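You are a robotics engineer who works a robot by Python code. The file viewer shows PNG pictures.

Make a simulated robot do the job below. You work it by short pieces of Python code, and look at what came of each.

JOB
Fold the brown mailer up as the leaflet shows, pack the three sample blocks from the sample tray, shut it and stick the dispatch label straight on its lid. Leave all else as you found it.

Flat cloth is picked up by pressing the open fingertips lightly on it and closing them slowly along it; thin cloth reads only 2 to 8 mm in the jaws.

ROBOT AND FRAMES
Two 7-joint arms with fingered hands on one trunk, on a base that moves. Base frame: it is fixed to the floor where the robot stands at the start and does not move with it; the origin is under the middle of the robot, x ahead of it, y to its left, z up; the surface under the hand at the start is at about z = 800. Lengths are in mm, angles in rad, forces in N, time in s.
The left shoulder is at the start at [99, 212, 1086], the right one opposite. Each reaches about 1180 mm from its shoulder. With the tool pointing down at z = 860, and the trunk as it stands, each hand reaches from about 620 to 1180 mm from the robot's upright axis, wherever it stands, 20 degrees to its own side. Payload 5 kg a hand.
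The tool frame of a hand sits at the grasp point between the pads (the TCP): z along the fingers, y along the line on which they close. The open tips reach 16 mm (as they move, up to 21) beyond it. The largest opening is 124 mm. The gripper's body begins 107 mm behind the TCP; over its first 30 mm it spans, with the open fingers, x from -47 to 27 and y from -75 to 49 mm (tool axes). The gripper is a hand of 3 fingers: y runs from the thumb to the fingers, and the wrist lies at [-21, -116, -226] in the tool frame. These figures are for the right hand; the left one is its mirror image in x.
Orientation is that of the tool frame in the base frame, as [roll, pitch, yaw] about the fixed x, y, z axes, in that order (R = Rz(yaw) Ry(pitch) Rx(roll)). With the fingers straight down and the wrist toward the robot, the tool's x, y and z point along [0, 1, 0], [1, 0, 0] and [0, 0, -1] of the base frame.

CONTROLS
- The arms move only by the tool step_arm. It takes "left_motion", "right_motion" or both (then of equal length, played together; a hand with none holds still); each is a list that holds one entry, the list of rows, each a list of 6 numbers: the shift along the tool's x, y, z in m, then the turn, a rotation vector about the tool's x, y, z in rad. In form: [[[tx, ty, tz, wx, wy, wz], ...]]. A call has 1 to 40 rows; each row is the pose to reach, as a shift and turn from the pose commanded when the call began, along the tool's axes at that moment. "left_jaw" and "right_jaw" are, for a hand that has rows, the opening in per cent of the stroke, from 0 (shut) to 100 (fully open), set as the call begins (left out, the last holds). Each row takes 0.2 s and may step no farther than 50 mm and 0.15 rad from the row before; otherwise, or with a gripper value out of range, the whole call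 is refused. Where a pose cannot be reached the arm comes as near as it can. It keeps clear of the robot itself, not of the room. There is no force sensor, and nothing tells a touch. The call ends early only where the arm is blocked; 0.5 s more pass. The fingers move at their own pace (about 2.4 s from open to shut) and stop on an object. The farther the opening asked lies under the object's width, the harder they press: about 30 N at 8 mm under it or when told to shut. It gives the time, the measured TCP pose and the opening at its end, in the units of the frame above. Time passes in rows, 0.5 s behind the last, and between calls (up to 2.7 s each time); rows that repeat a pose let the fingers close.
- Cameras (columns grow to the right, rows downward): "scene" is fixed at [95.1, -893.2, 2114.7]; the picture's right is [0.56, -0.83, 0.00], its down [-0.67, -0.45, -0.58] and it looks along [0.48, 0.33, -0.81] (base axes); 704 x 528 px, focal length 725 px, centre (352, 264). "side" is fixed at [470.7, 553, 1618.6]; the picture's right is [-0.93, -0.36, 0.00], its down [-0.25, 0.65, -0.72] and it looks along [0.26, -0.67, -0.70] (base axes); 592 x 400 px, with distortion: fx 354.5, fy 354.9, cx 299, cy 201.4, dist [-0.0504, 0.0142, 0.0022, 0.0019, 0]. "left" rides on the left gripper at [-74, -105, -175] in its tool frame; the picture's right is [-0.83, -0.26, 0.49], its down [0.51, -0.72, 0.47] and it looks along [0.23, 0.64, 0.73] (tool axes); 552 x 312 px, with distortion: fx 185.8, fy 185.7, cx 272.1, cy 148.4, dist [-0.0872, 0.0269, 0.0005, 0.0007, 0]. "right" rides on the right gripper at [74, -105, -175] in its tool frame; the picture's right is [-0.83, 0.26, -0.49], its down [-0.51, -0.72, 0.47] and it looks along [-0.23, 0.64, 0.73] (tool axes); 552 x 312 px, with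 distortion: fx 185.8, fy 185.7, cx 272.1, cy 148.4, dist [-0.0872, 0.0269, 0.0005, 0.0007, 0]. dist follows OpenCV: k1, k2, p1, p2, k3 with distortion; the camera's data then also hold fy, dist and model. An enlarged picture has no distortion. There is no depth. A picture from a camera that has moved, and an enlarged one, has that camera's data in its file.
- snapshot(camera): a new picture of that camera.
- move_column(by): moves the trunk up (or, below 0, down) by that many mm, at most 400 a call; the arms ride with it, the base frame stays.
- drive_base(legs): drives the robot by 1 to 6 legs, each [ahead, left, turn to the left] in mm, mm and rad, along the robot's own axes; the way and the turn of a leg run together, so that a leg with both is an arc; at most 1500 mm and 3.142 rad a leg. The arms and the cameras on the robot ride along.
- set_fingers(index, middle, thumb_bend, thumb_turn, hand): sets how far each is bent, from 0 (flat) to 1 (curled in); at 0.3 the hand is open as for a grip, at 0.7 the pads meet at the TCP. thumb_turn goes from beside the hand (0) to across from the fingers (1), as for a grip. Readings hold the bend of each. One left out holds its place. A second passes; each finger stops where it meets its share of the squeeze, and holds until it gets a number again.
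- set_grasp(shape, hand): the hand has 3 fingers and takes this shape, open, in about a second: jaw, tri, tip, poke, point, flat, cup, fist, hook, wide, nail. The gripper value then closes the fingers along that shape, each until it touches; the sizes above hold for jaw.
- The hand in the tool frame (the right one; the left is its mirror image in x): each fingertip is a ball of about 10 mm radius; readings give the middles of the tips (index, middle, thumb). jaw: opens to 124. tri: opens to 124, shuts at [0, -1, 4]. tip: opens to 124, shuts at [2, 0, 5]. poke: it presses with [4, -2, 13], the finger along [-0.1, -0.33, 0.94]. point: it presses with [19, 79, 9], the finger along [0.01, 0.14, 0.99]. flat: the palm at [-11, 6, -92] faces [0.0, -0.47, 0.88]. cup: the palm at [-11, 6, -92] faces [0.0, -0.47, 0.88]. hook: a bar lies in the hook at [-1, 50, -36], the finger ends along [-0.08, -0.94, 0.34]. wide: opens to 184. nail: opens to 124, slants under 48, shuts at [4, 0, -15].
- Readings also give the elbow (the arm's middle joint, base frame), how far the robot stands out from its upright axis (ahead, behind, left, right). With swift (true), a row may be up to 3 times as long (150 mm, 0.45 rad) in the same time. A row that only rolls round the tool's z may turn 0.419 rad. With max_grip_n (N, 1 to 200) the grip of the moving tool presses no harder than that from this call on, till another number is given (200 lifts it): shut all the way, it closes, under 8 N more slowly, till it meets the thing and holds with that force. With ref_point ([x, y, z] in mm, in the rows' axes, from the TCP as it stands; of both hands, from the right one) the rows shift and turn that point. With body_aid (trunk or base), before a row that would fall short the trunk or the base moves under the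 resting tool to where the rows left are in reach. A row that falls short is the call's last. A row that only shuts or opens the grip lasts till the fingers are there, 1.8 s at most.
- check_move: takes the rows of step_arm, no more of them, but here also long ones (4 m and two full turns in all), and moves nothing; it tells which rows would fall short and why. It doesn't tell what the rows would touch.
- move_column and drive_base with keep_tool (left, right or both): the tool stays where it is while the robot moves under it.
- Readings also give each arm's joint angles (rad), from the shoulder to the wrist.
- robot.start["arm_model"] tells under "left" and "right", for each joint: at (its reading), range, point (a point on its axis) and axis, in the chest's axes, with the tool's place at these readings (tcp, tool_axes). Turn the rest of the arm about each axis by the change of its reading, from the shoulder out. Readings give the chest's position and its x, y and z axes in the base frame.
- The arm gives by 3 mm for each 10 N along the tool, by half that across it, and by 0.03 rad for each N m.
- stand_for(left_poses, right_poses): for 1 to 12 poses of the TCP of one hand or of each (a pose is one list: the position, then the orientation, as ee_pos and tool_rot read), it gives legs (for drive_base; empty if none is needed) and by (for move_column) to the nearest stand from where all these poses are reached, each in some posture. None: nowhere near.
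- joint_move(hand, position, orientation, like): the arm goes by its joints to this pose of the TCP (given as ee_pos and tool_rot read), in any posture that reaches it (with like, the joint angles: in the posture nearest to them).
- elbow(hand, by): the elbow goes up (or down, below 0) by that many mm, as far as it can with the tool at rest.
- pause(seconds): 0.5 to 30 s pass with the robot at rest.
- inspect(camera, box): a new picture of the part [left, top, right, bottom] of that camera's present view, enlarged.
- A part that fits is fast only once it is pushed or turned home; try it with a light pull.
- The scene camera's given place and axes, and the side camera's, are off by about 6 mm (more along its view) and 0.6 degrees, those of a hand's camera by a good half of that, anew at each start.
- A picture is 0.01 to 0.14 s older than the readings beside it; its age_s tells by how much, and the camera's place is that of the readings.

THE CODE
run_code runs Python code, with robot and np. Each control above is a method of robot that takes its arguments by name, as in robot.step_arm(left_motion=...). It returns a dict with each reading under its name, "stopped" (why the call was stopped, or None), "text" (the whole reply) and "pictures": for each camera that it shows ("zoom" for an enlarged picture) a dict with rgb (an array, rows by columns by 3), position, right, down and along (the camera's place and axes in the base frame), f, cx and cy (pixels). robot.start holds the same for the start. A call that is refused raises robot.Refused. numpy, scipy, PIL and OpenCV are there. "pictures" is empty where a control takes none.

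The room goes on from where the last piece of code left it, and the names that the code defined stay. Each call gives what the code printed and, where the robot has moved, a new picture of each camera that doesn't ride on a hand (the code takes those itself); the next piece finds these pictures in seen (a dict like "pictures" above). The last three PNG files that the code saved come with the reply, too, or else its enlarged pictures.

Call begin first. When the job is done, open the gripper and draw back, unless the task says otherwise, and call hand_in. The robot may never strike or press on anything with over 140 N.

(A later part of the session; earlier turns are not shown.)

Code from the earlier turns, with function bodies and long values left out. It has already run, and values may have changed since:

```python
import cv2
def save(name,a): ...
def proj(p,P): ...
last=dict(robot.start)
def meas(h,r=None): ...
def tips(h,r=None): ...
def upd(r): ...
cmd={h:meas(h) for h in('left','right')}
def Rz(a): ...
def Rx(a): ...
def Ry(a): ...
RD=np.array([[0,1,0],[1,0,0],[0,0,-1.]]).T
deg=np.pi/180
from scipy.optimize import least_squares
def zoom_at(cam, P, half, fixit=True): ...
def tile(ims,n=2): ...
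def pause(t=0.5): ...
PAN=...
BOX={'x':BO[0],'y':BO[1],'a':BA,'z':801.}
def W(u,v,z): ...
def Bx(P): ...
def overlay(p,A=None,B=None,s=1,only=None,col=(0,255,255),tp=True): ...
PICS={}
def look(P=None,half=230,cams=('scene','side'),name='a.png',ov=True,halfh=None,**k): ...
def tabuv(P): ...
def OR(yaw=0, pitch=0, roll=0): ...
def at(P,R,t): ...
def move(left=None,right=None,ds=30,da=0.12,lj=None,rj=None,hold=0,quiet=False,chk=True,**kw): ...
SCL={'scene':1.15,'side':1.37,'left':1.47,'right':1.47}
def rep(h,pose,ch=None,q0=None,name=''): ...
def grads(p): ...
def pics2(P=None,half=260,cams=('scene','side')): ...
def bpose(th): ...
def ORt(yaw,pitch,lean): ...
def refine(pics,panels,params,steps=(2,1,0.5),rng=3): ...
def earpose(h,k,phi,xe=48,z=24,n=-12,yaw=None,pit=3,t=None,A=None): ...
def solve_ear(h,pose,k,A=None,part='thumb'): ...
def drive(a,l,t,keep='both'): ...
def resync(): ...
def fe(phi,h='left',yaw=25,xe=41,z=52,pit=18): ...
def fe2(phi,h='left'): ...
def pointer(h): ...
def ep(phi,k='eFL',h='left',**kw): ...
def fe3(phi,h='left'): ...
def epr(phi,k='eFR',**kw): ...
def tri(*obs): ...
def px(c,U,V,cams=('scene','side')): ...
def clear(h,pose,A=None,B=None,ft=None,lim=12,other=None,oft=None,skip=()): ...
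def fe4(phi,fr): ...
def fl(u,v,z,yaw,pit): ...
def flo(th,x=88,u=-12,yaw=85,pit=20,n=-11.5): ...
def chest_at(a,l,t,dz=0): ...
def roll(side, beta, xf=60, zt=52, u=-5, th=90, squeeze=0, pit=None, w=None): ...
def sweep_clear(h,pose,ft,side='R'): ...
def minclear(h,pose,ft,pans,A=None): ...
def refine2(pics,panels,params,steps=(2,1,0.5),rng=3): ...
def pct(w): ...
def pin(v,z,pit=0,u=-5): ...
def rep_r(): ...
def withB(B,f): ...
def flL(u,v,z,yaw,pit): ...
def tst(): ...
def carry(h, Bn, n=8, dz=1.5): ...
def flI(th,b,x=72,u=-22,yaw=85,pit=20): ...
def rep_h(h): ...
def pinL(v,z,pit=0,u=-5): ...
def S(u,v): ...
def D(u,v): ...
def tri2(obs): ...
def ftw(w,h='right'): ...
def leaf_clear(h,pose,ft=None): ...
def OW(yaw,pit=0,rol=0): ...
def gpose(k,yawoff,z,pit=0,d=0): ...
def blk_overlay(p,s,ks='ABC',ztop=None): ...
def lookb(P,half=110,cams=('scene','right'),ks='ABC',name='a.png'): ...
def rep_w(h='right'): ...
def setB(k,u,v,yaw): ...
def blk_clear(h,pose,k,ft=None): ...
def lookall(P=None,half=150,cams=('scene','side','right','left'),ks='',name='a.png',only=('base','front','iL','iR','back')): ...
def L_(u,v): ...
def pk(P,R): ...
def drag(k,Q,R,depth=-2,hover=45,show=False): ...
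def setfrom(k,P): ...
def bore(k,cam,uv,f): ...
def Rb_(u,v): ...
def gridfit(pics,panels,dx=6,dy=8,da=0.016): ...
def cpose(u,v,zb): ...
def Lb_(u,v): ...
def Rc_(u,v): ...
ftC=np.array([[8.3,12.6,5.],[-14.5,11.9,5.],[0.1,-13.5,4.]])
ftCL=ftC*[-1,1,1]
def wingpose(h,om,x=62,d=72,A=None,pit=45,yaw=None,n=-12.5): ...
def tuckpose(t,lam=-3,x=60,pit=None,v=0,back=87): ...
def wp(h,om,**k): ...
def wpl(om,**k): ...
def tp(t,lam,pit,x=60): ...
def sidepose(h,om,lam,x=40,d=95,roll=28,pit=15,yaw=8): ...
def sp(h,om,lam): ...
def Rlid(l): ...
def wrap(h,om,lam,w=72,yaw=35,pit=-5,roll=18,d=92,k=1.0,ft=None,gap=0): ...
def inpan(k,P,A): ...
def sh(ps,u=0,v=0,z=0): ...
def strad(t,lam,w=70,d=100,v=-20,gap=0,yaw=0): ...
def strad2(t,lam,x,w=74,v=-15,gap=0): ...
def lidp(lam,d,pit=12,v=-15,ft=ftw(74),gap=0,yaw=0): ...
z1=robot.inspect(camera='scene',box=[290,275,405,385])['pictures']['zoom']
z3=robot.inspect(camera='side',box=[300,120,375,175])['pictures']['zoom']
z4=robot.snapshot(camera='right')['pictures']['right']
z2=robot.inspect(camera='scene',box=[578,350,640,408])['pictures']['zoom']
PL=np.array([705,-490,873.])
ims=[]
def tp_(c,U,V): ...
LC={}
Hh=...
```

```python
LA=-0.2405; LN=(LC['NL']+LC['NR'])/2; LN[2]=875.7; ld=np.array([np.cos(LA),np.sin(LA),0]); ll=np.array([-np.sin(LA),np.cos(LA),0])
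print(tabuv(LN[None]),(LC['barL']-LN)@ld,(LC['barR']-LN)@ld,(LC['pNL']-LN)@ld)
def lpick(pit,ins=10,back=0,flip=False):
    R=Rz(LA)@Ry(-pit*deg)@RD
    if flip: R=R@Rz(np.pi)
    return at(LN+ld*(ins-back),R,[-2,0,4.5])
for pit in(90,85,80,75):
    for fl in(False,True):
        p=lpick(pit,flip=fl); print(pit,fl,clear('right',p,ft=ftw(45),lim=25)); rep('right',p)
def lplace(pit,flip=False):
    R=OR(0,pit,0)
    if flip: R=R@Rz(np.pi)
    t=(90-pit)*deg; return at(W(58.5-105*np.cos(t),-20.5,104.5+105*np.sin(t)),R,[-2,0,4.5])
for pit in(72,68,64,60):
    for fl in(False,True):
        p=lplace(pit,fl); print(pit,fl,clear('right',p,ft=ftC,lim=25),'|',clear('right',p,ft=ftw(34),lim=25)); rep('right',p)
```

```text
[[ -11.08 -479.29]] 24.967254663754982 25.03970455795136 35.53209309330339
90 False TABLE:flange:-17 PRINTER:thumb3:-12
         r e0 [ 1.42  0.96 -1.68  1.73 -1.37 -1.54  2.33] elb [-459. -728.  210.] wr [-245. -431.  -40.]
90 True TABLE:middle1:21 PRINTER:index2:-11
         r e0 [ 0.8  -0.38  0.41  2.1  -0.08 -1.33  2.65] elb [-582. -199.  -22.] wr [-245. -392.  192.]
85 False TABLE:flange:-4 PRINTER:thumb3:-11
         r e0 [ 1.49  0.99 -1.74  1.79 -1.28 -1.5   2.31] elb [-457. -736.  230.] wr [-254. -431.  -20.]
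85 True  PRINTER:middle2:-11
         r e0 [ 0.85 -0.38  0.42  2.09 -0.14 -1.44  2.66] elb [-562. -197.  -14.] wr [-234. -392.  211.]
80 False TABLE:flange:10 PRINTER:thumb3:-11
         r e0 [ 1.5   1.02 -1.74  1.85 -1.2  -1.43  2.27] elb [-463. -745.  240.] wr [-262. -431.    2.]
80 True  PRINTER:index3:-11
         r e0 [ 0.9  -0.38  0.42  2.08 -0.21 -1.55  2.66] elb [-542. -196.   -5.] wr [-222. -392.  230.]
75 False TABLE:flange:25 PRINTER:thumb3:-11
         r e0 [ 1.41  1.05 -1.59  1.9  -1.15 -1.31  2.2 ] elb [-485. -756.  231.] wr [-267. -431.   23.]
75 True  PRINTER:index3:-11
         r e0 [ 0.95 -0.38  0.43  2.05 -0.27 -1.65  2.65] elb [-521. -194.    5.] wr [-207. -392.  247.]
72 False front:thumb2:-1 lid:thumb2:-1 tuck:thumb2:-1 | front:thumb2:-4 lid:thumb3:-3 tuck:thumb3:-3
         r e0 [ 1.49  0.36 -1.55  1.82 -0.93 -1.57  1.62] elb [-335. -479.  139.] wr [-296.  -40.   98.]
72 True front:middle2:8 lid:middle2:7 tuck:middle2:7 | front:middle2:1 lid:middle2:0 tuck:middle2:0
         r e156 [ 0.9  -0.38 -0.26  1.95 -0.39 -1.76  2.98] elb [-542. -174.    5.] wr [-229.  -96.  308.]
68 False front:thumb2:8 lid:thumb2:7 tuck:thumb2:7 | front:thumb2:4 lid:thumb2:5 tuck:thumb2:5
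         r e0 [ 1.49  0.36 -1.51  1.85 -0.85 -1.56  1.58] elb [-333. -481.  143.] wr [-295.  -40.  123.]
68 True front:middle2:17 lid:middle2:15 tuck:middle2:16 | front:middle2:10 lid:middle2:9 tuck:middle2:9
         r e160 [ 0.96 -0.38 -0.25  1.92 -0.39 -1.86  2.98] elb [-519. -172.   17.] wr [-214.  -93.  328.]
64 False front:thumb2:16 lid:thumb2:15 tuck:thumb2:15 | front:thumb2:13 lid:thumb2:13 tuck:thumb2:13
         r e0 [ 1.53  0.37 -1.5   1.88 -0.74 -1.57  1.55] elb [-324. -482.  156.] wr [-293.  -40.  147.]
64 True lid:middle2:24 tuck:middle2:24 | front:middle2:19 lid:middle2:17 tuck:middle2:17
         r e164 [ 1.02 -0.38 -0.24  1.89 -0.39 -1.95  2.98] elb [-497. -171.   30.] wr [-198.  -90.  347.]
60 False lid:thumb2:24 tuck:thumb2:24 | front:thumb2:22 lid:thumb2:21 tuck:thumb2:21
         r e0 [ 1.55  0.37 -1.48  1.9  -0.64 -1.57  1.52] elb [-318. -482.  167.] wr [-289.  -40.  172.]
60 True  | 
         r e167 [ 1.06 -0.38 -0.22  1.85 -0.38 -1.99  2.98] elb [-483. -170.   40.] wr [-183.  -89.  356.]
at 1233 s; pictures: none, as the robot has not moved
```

```python
p0=lpick(78,back=70); p0=(p0[0]+[0,0,30],p0[1]); p1=lpick(78,back=35)
for p in(p0,p1,lpick(78,ins=9)): print(clear('right',p,ft=ftw(50),lim=40))
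move(right=[p0],rj=pct(50),ds=25,hold=3,quiet=True)
move(right=[p1],ds=12)
print(last['right_fingertips'],last['right_joint angles'])
def lab_look(P,half=120,Q=None,cams=('scene','side','right','left')):
    ims=[]
    for c in cams:
        PICS[c]=zoom_at(c,P,half); s=SCL[c]; im=overlay(PICS[c],s=s,only=('lid',),col=(0,255,0))
        if Q is not None:
            uv=(proj(PICS[c],np.array(Q))+.5)*s-.5; cv2.polylines(im,[(uv*4).astype(np.int32)],True,(255,0,255),1,cv2.LINE_AA,2)
        ims.append(im)
    save('a.png',tile(ims))
QL=[LC[k] for k in('NL','FL','FR','NR')]
lab_look(LN,140,QL)
```

```text
TABLE:thumb1:25 PRINTER:thumb3:12
TABLE:flange:16 PRINTER:thumb3:-11
right TCP(box) [ -54.4 -408.5   77.2] err [ 0.  -0.6  0.6] [0.   0.01 0.01] w 27.1 elbow [159.6, -692.8, 1090.1]
[[8.0, 24.2, 4.6], [-15.0, 24.3, 5.0], [-0.2, -25.4, 4.5]] [1.766, 1.028, -2.091, 1.955, -1.096, -1.578, 2.283]
at 1236 s; pictures: scene, side, a.png
```

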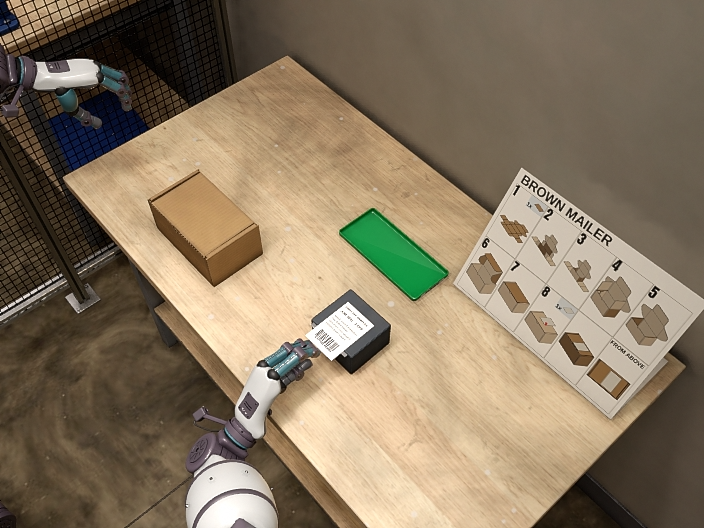

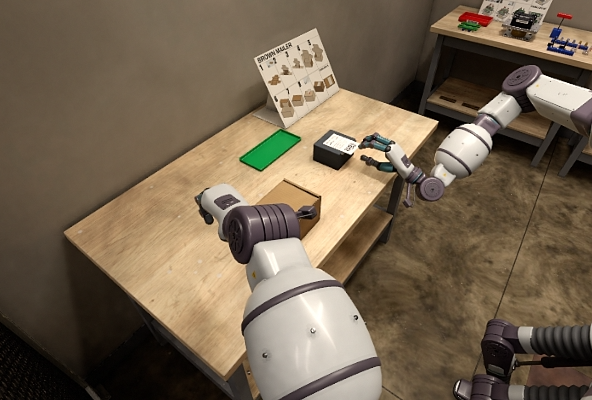

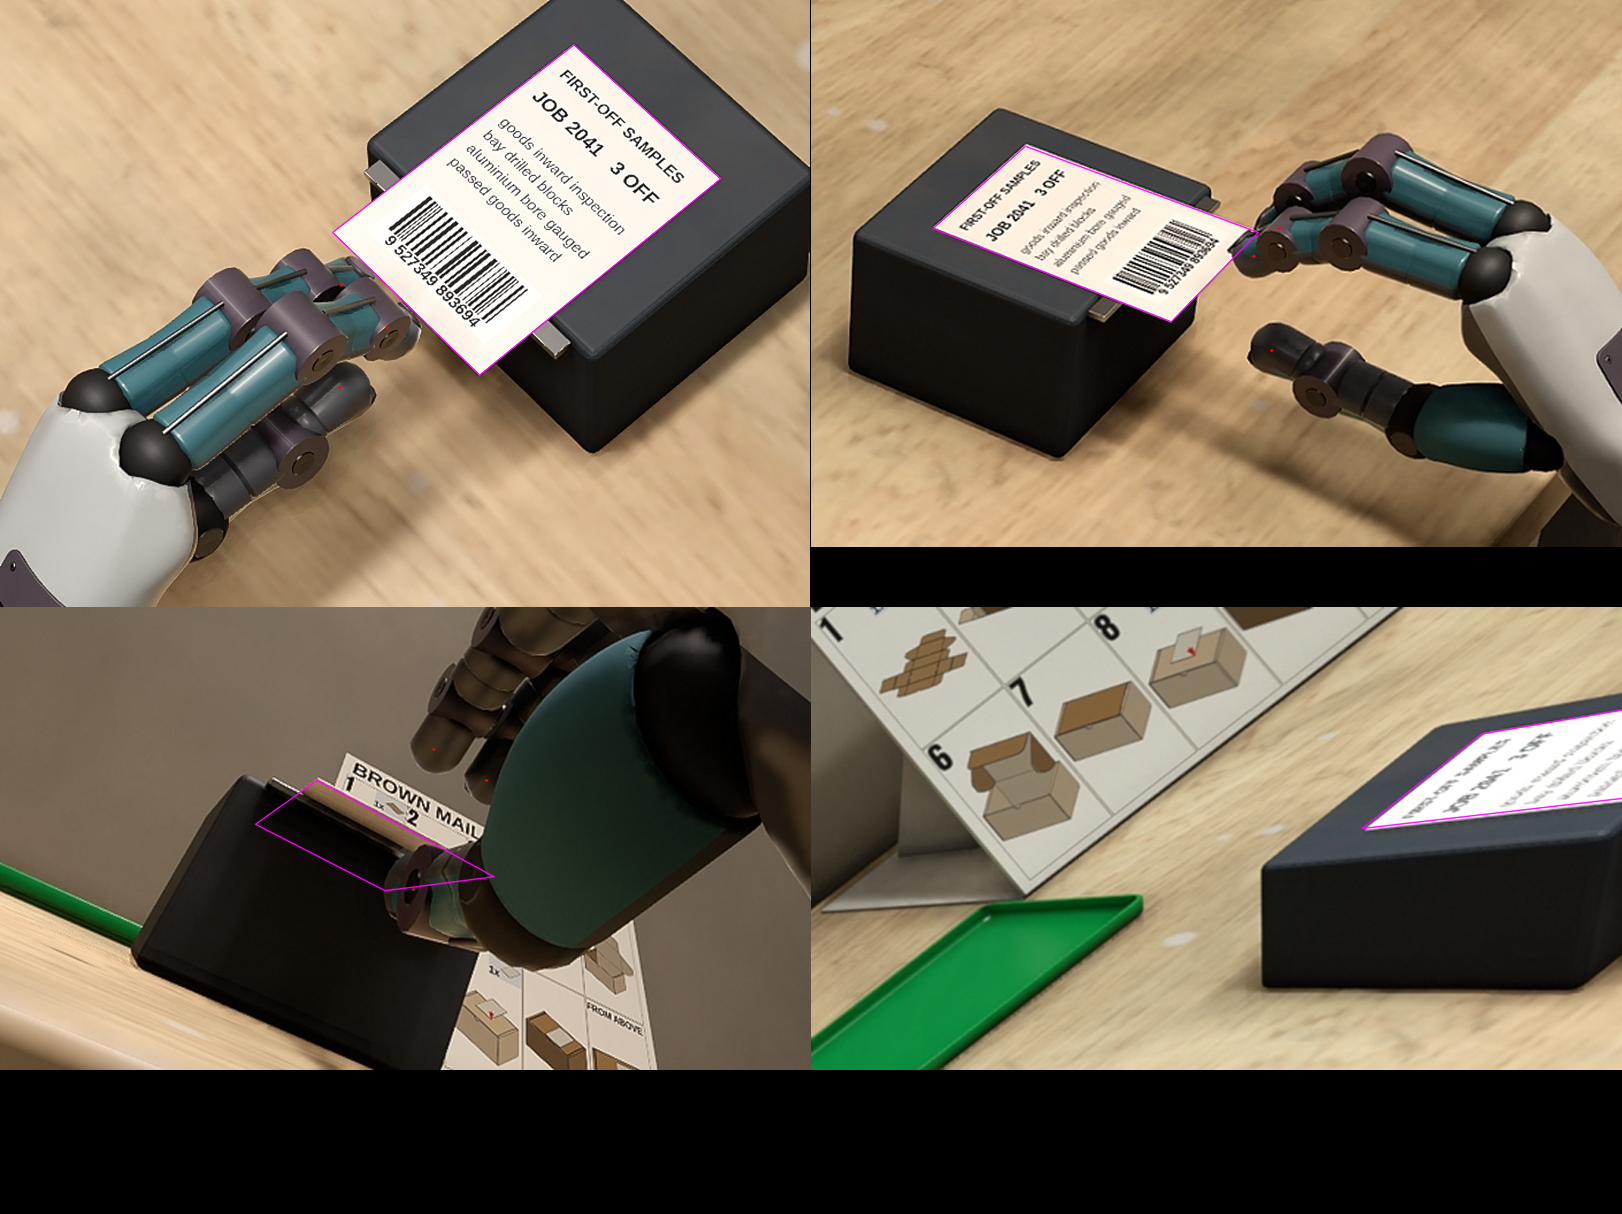

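```python
move(right=[lpick(78,ins=12)],ds=8)
move(right=cmd['right'],rj=pct(30),hold=3,quiet=True)
tt=tips('right'); print([((t-LN)@ld).round(1) for t in tt],[(t[2]-LN[2]).round(1) for t in tt])
move(right=cmd['right'],rj=0,hold=5,max_grip_n=15)
tt=tips('right'); print([((t-LN)@ld).round(1) for t in tt],[(t[2]-LN[2]).round(1) for t in tt],last['right_fingertips'])
lab_look(LN+ld*30,130,QL)
```

```text
right TCP(box) [ -19.3 -408.1   78.6] err [-1.8 -0.1  2. ] [0.   0.01 0.  ] w 27.4 elbow [174.2, -686.1, 1089.6]
[np.float64(14.0), np.float64(13.6), np.float64(6.2)] [np.float64(15.8), np.float64(15.1), np.float64(-13.0)]
right TCP(box) [ -19.2 -408.2   79. ] err [-1.8 -0.2  2.4] [0. 0. 0.] w 0.0 elbow [174.2, -686.1, 1089.6]
[np.float64(13.1), np.float64(12.5), np.float64(6.9)] [np.float64(10.0), np.float64(10.4), np.float64(-5.5)] [[7.8, 8.1, 5.7], [-14.3, 8.3, 4.9], [0.0, -8.4, 2.9]]
at 1241 s; pictures: scene, side, a.png
```

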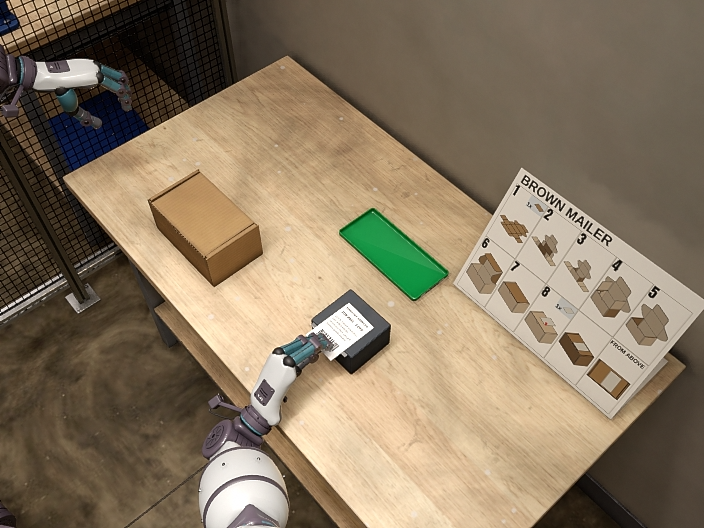

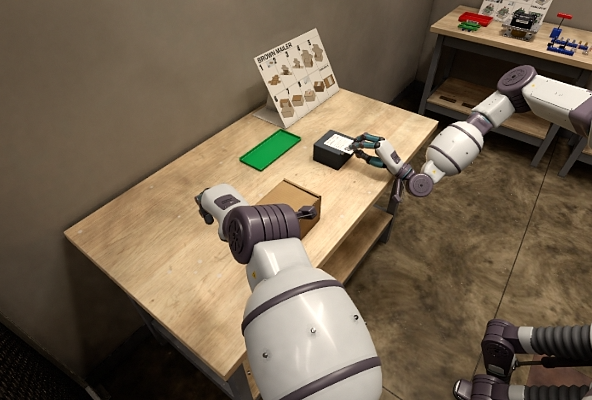

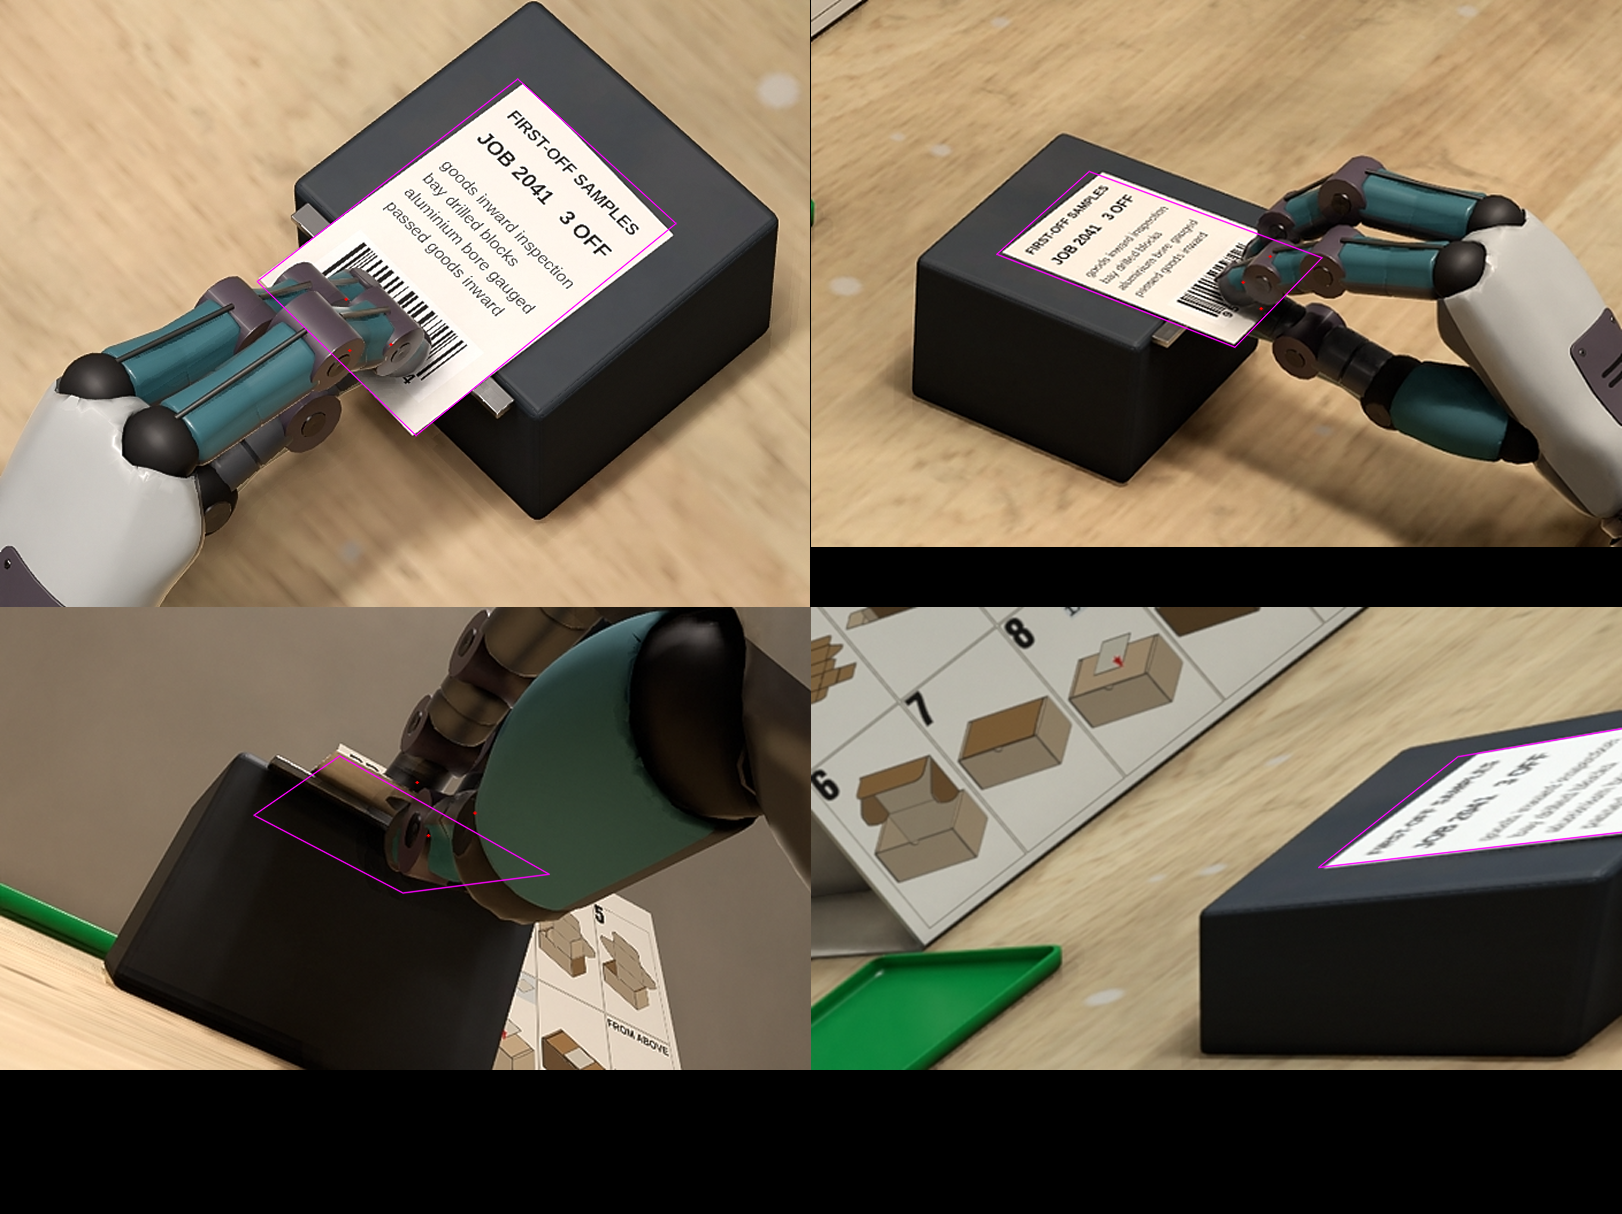

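```python
R0=cmd['right']
def lp(pit,dz,ins=12): p=lpick(pit,ins=ins); return (p[0]+[0,0,dz],p[1])
move(right=[lp(80,8,10),lp(84,25,6)],ds=3,da=0.03)
print(last['right_fingertips'])
lab_look(LN+ld*40+[0,0,20],130,QL)
```

```text
right TCP(box) [ -24.2 -407.7  101. ] err [-0.6  0.1 -0.2] [0.   0.01 0.  ] w 0.0 elbow [177.4, -684.9, 1089.6]
[[7.8, 8.1, 5.7], [-14.3, 8.3, 4.9], [0.0, -8.4, 2.9]]
at 1243 s; pictures: scene, side, a.png
```

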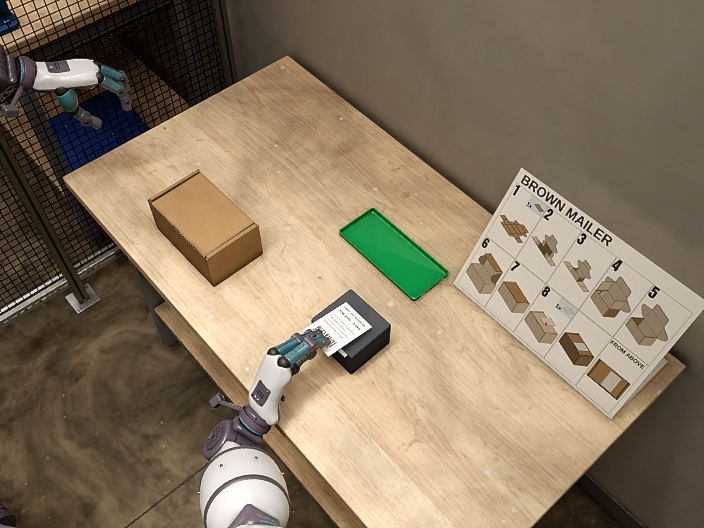

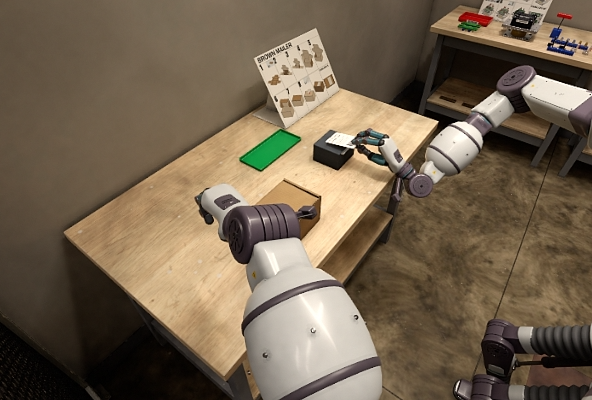

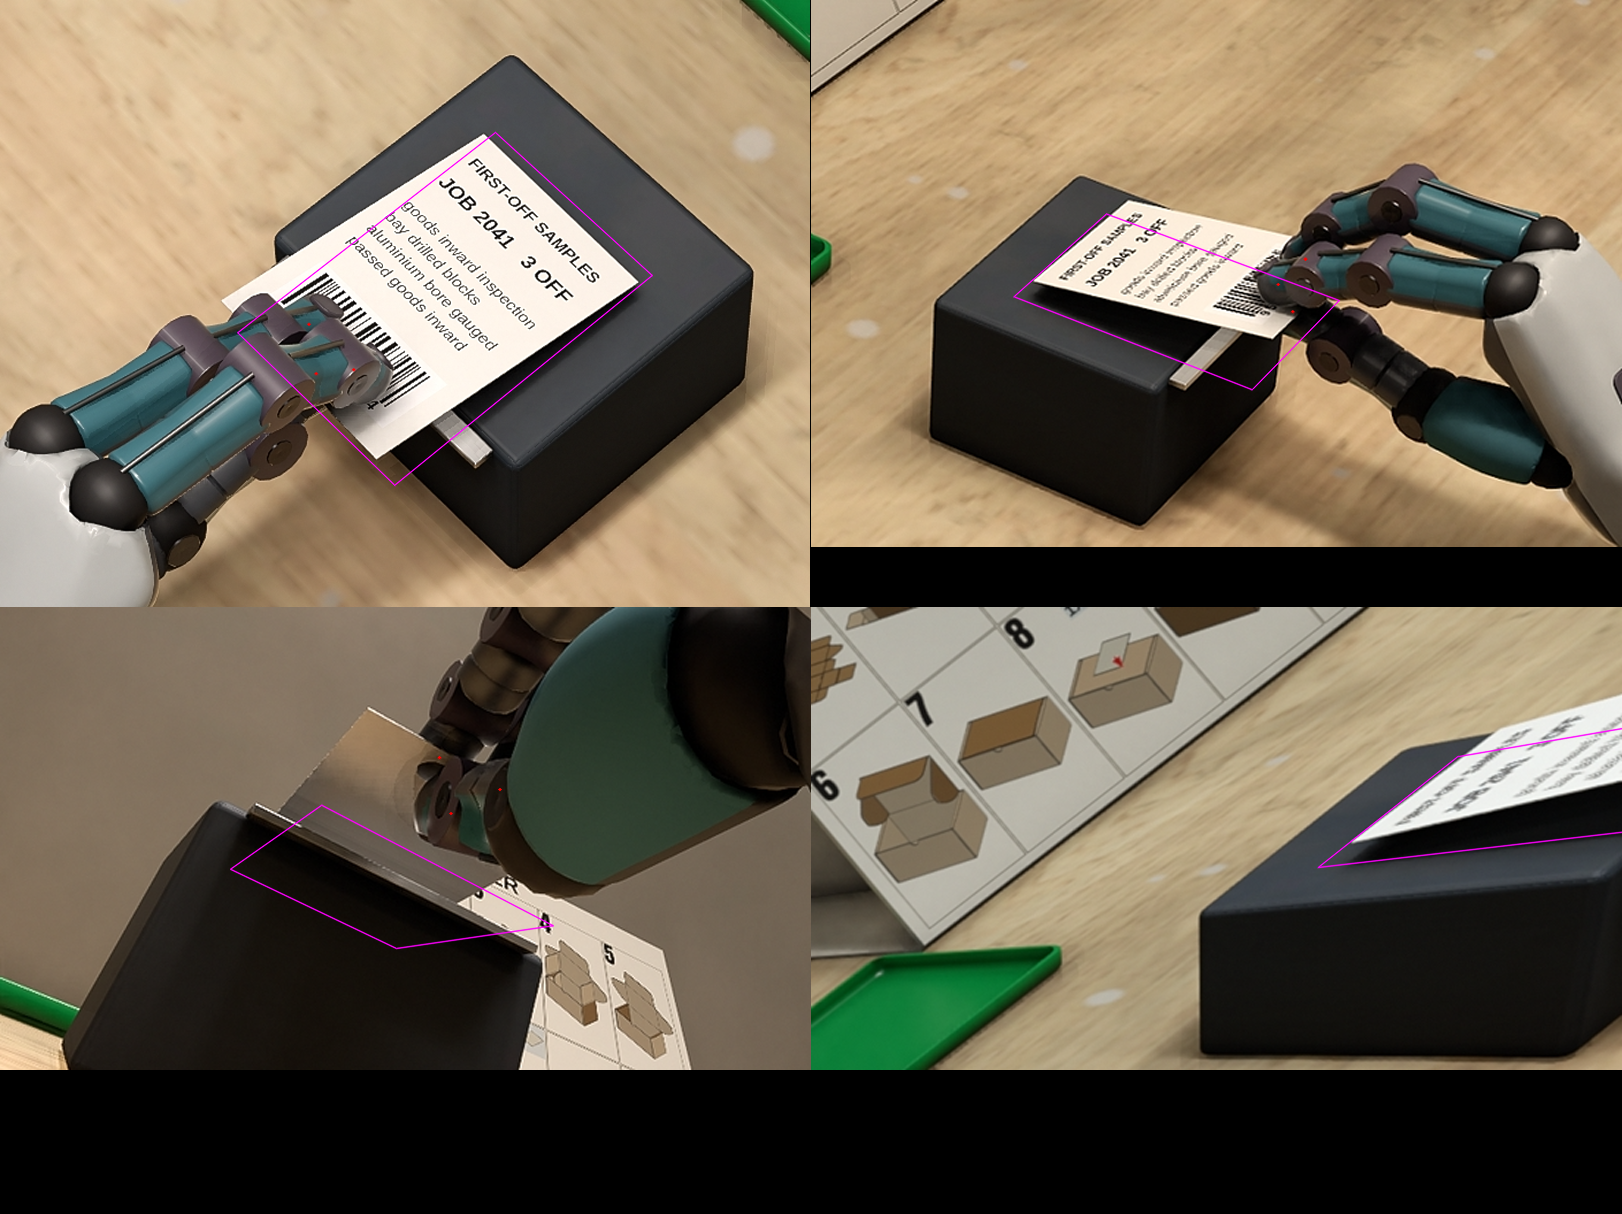

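```python
move(right=[lp(84,70,0),lp(80,125,-10)],ds=10,da=0.04,quiet=True)
move(right=[(W(-48,-20,200),OR(0,74,0))],ds=16,da=0.05)
print(last['right_fingertips'],last['right_joint angles'])
lab_look(W(0,-20,150),160)
```

```text
right TCP(box) [-47.4 -19.9 200.6] err [ 0.6 -0.1  0.6] [-0.  0. -0.] w 0.0 elbow [393.7, -465.6, 1069.9]
[[8.7, 7.2, 4.7], [-14.8, 8.3, 4.7], [1.0, -8.4, 3.5]] [1.838, 0.34, -1.834, 1.897, -0.681, -1.787, 1.749]
at 1251 s; pictures: scene, side, a.png
```

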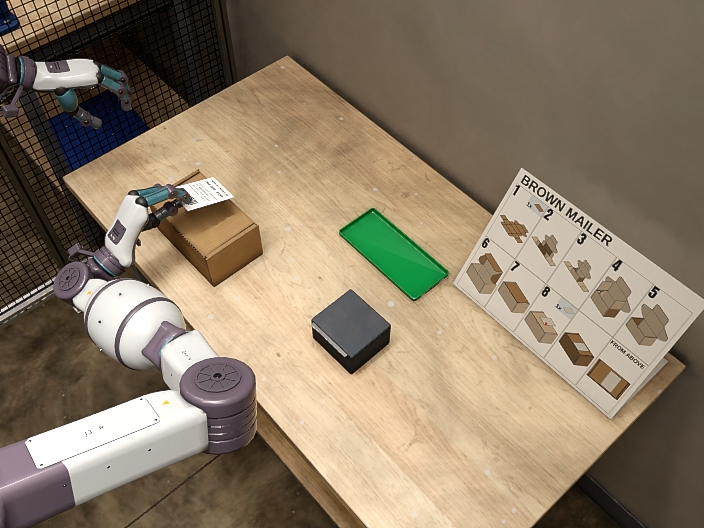

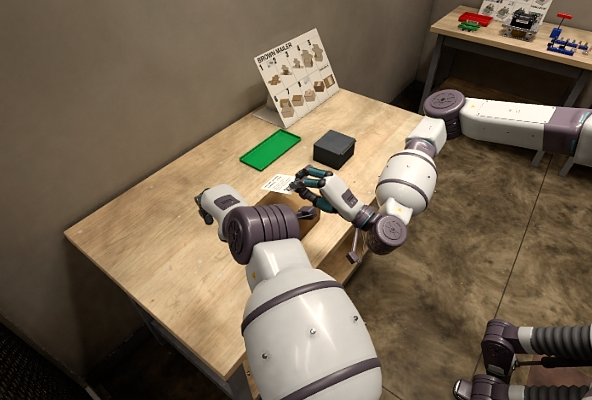

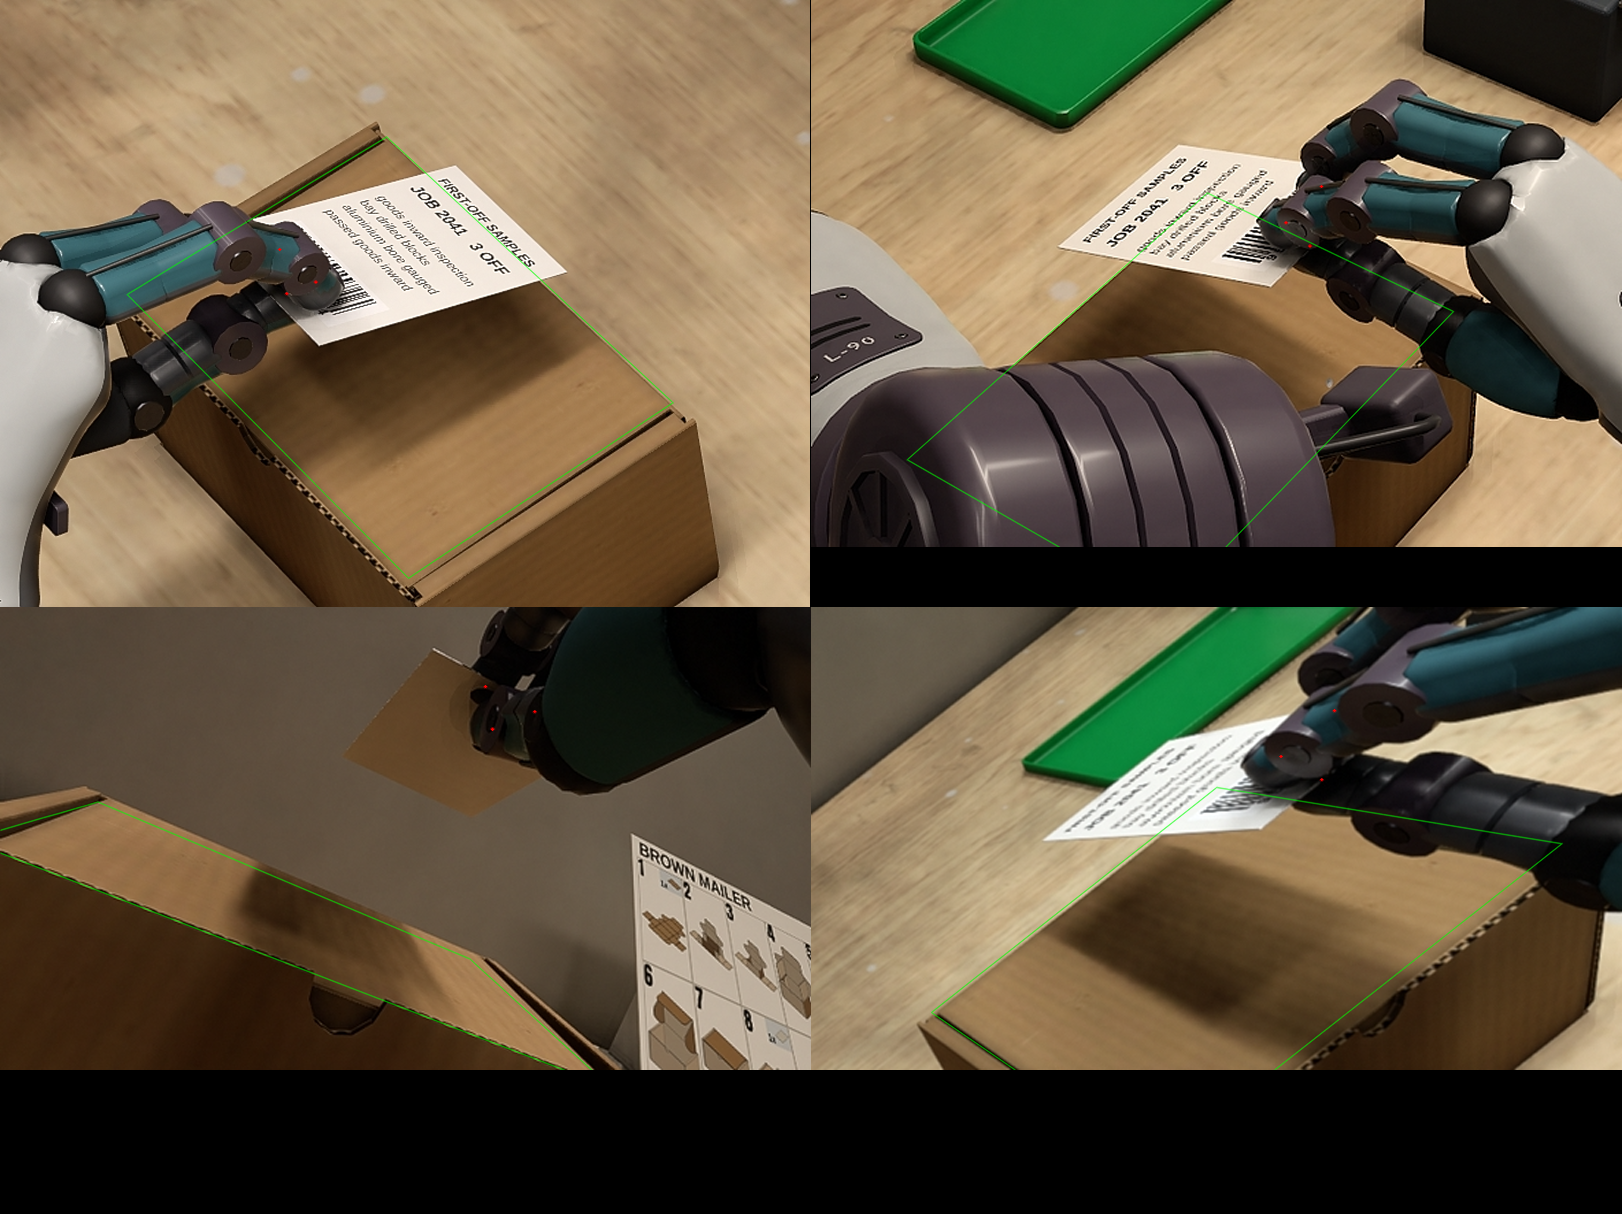

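```python
from scipy.spatial.transform import Rotation as Rot_
LL,LW=114.6,76.2
LK=dict(FL=[LL/2,LW/2,0],FR=[LL/2,-LW/2,0],NR=[-LL/2,-LW/2,0],NL=[-LL/2,LW/2,0])
def fitlab(obs,x0=None,wts={'scene':1,'side':1,'left':.5,'right':.4}):
    O=[(tp_(c,U,V),np.array(LK[k]),wts[c]) for c,k,U,V in obs]
    def pose(x): return W(*x[:3]),Rz(BOX['a'])@Rz(x[5]*deg)@Ry(x[4]*deg)@Rx(x[3]*deg)
    def f(x):
        p,R=pose(x); return np.concatenate([(proj(pc,p+R@k)[0]-uv)*w for (pc,uv),k,w in O])
    s=least_squares(f,np.array([0,-20,170,0,20,0.]) if x0 is None else x0,loss='soft_l1')
    print('label centre(box)',s.x[:3].round(1),'roll,tilt,yaw',s.x[3:].round(2),'res',np.linalg.norm(s.fun.reshape(-1,2),axis=1).round(1))
    return pose(s.x)
def labQ(L): return [L[0]+L[1]@np.array(LK[k]) for k in('NL','FL','FR','NR')]
Lb=fitlab([('scene','FL',456,166),('scene','FR',567,272),('scene','NR',319,345),('side','FL',1058,247),('side','FR',1178,145),('side','NL',1272,287),('left','FL',1043,840),('left','NL',1260,829),('right','NL',433,650),('right','FL',344,754),('right','FR',472,817)])
pm,Rm=meas('right'); LH=(Rm.T@(Lb[0]-pm),Rm.T@Lb[1]); print(LH[0].round(1),LH[1].round(3))
print([(Lb[1].T@(t-Lb[0])).round(1) for t in tips('right')])
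```

```text
label centre(box) [ -2.3 -22.  183.9] roll,tilt,yaw [-1.15 20.22 -1.43] res [0.5 0.5 0.5 0.2 0.6 0.3 0.8 1.4 1.1 2.2 1.2]
[-2.1 -3.6 48. ] [[-0.02  1.    0.01]
 [-0.07 -0.01  1.  ]
 [ 1.    0.02  0.07]]
[array([-44.2,   9.7,   7.7]), array([-43.7, -13.8,   8.6]), array([-44.1,   2.2,  -8. ])]
at 1251 s; pictures: none, as the robot has not moved
```

```python
UF,VL,ZL=58.6,-20.5,104.5
def labpose(tilt,dz=0):
    R=Rz(BOX['a'])@Ry(tilt*deg); return (W(UF,VL,ZL+dz)-R@[LL/2,0,0],R)
def hand_for(L): R=L[1]@LH[1].T; return (L[0]-R@LH[0],R)
ftR=np.array(last['right_fingertips'])
for t in(20,22,24,26):
    p=hand_for(labpose(t)); print(t,Bx(p[0]).round(1),clear('right',p,ft=ftR,lim=25),Bx(p[0]+p[1]@ftR[2]).round(1))
rep('right',hand_for(labpose(23)))
upd(robot.set_grasp(shape='poke',hand='left')); pause(2.5)
print(last['left_fingertips'],last['left_bend'],last['right_fingertips'])
for yaw,pit,rol in((-50,10,0),(-60,15,0),(-40,10,-10),(-75,15,0)):
    p=at(W(56,VL,117),OR(yaw,pit,rol),last['left_fingertips'][0]); rep('left',p); print(clear('left',p,ft=ftCL,other=hand_for(labpose(23)),oft=ftR,skip=tuple(PAN)))
look(P=meas('left')[0],half=170,ov=False)
```

```text
20 [-40.5 -19.5 140.7] front:thumb2:4 lid:thumb2:4 tuck:thumb2:4 [-39.4 -18.3 131.7]
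22 [-39.1 -19.5 144.1] front:thumb2:9 lid:thumb2:8 tuck:thumb2:8 [-38.4 -18.3 135.1]
24 [-37.7 -19.5 147.5] front:thumb2:13 lid:thumb2:12 tuck:thumb2:12 [-37.3 -18.3 138.4]
26 [-36.1 -19.5 150.8] front:thumb2:18 lid:thumb2:16 tuck:thumb2:16 [-36.  -18.3 141.8]
         r e0 [ 1.49  0.37 -1.52  1.84 -0.91 -1.54  1.62] elb [-333. -484.  138.] wr [-289.  -44.  109.]
[[-4.8, 0.8, 3.4], [13.1, -3.4, -57.1], [-9.1, -4.6, -48.8]] [0.7, 0.93, 1.0, 1.0] [[8.7, 7.2, 4.7], [-14.8, 8.3, 4.7], [1.0, -8.4, 3.5]]
         l e0 [ 1.74  0.66 -1.16  1.44  1.49 -0.92 -0.31] elb [-400.  343.  270.] wr [-23. 115. 322.]
HAND:thumb1-index3:38
         l e0 [ 1.72  0.65 -1.13  1.37  1.73 -0.92 -0.64] elb [-400.  340.  262.] wr [ -7. 141. 308.]

         l e0 [ 1.73  0.67 -1.15  1.43  1.5  -0.9  -0.09] elb [-404.  347.  267.] wr [-23. 126. 315.]
HAND:thumb1-index3:38
         l e0 [ 1.76  0.58 -1.13  1.18  1.94 -1.12 -1.  ] elb [-375.  311.  271.] wr [ 37. 152. 308.]
at 1255 s; pictures: scene, side, a.png
```

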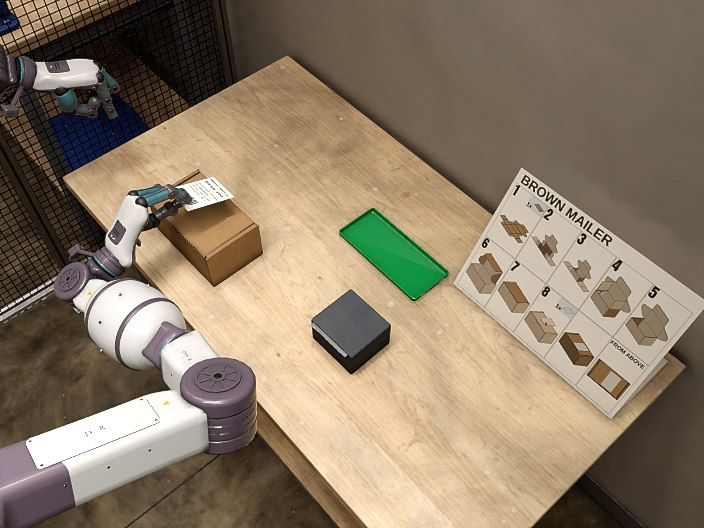

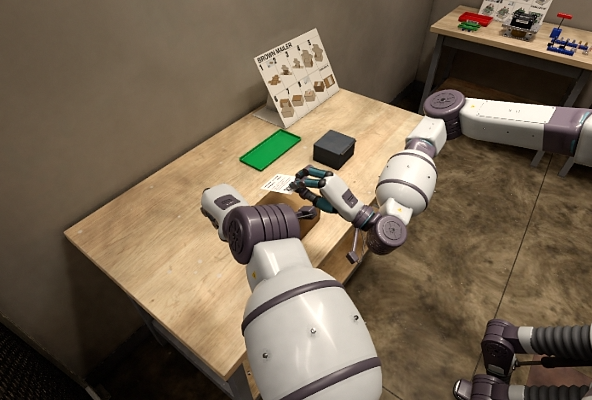

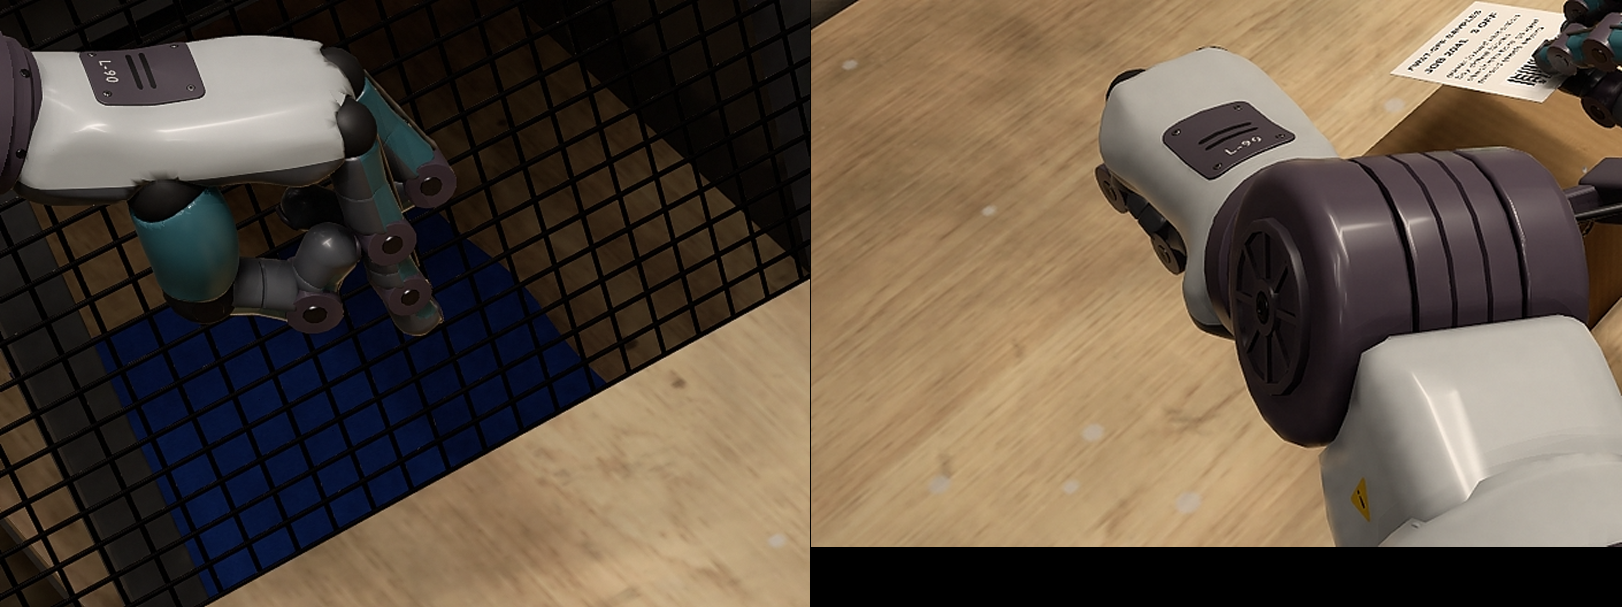

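```python
move(right=[hand_for(labpose(22,25)),hand_for(labpose(22,6))],left=[(W(20,230,230),OR(-40,10,0)),(W(60,190,200),OR(-60,5,0))],ds=10,da=0.05)
pm,Rm=meas('right'); Lc=(pm+Rm@LH[0],Rm@LH[1])
lab_look(W(5,-20,120),130,labQ(Lc))
```

```text
left TCP(box) [ 60.  189.3 200.5] err [-0.2 -0.7  0.5] [-0. -0. -0.] w 0.0 elbow [455.9, 398.8, 1133.6]
right TCP(box) [-37.7 -18.7 149. ] err [ 1.6  0.4 -1.1] [-0.  0. -0.] w 0.0 elbow [386.5, -460.4, 1044.2]
at 1259 s; pictures: scene, side, a.png
```

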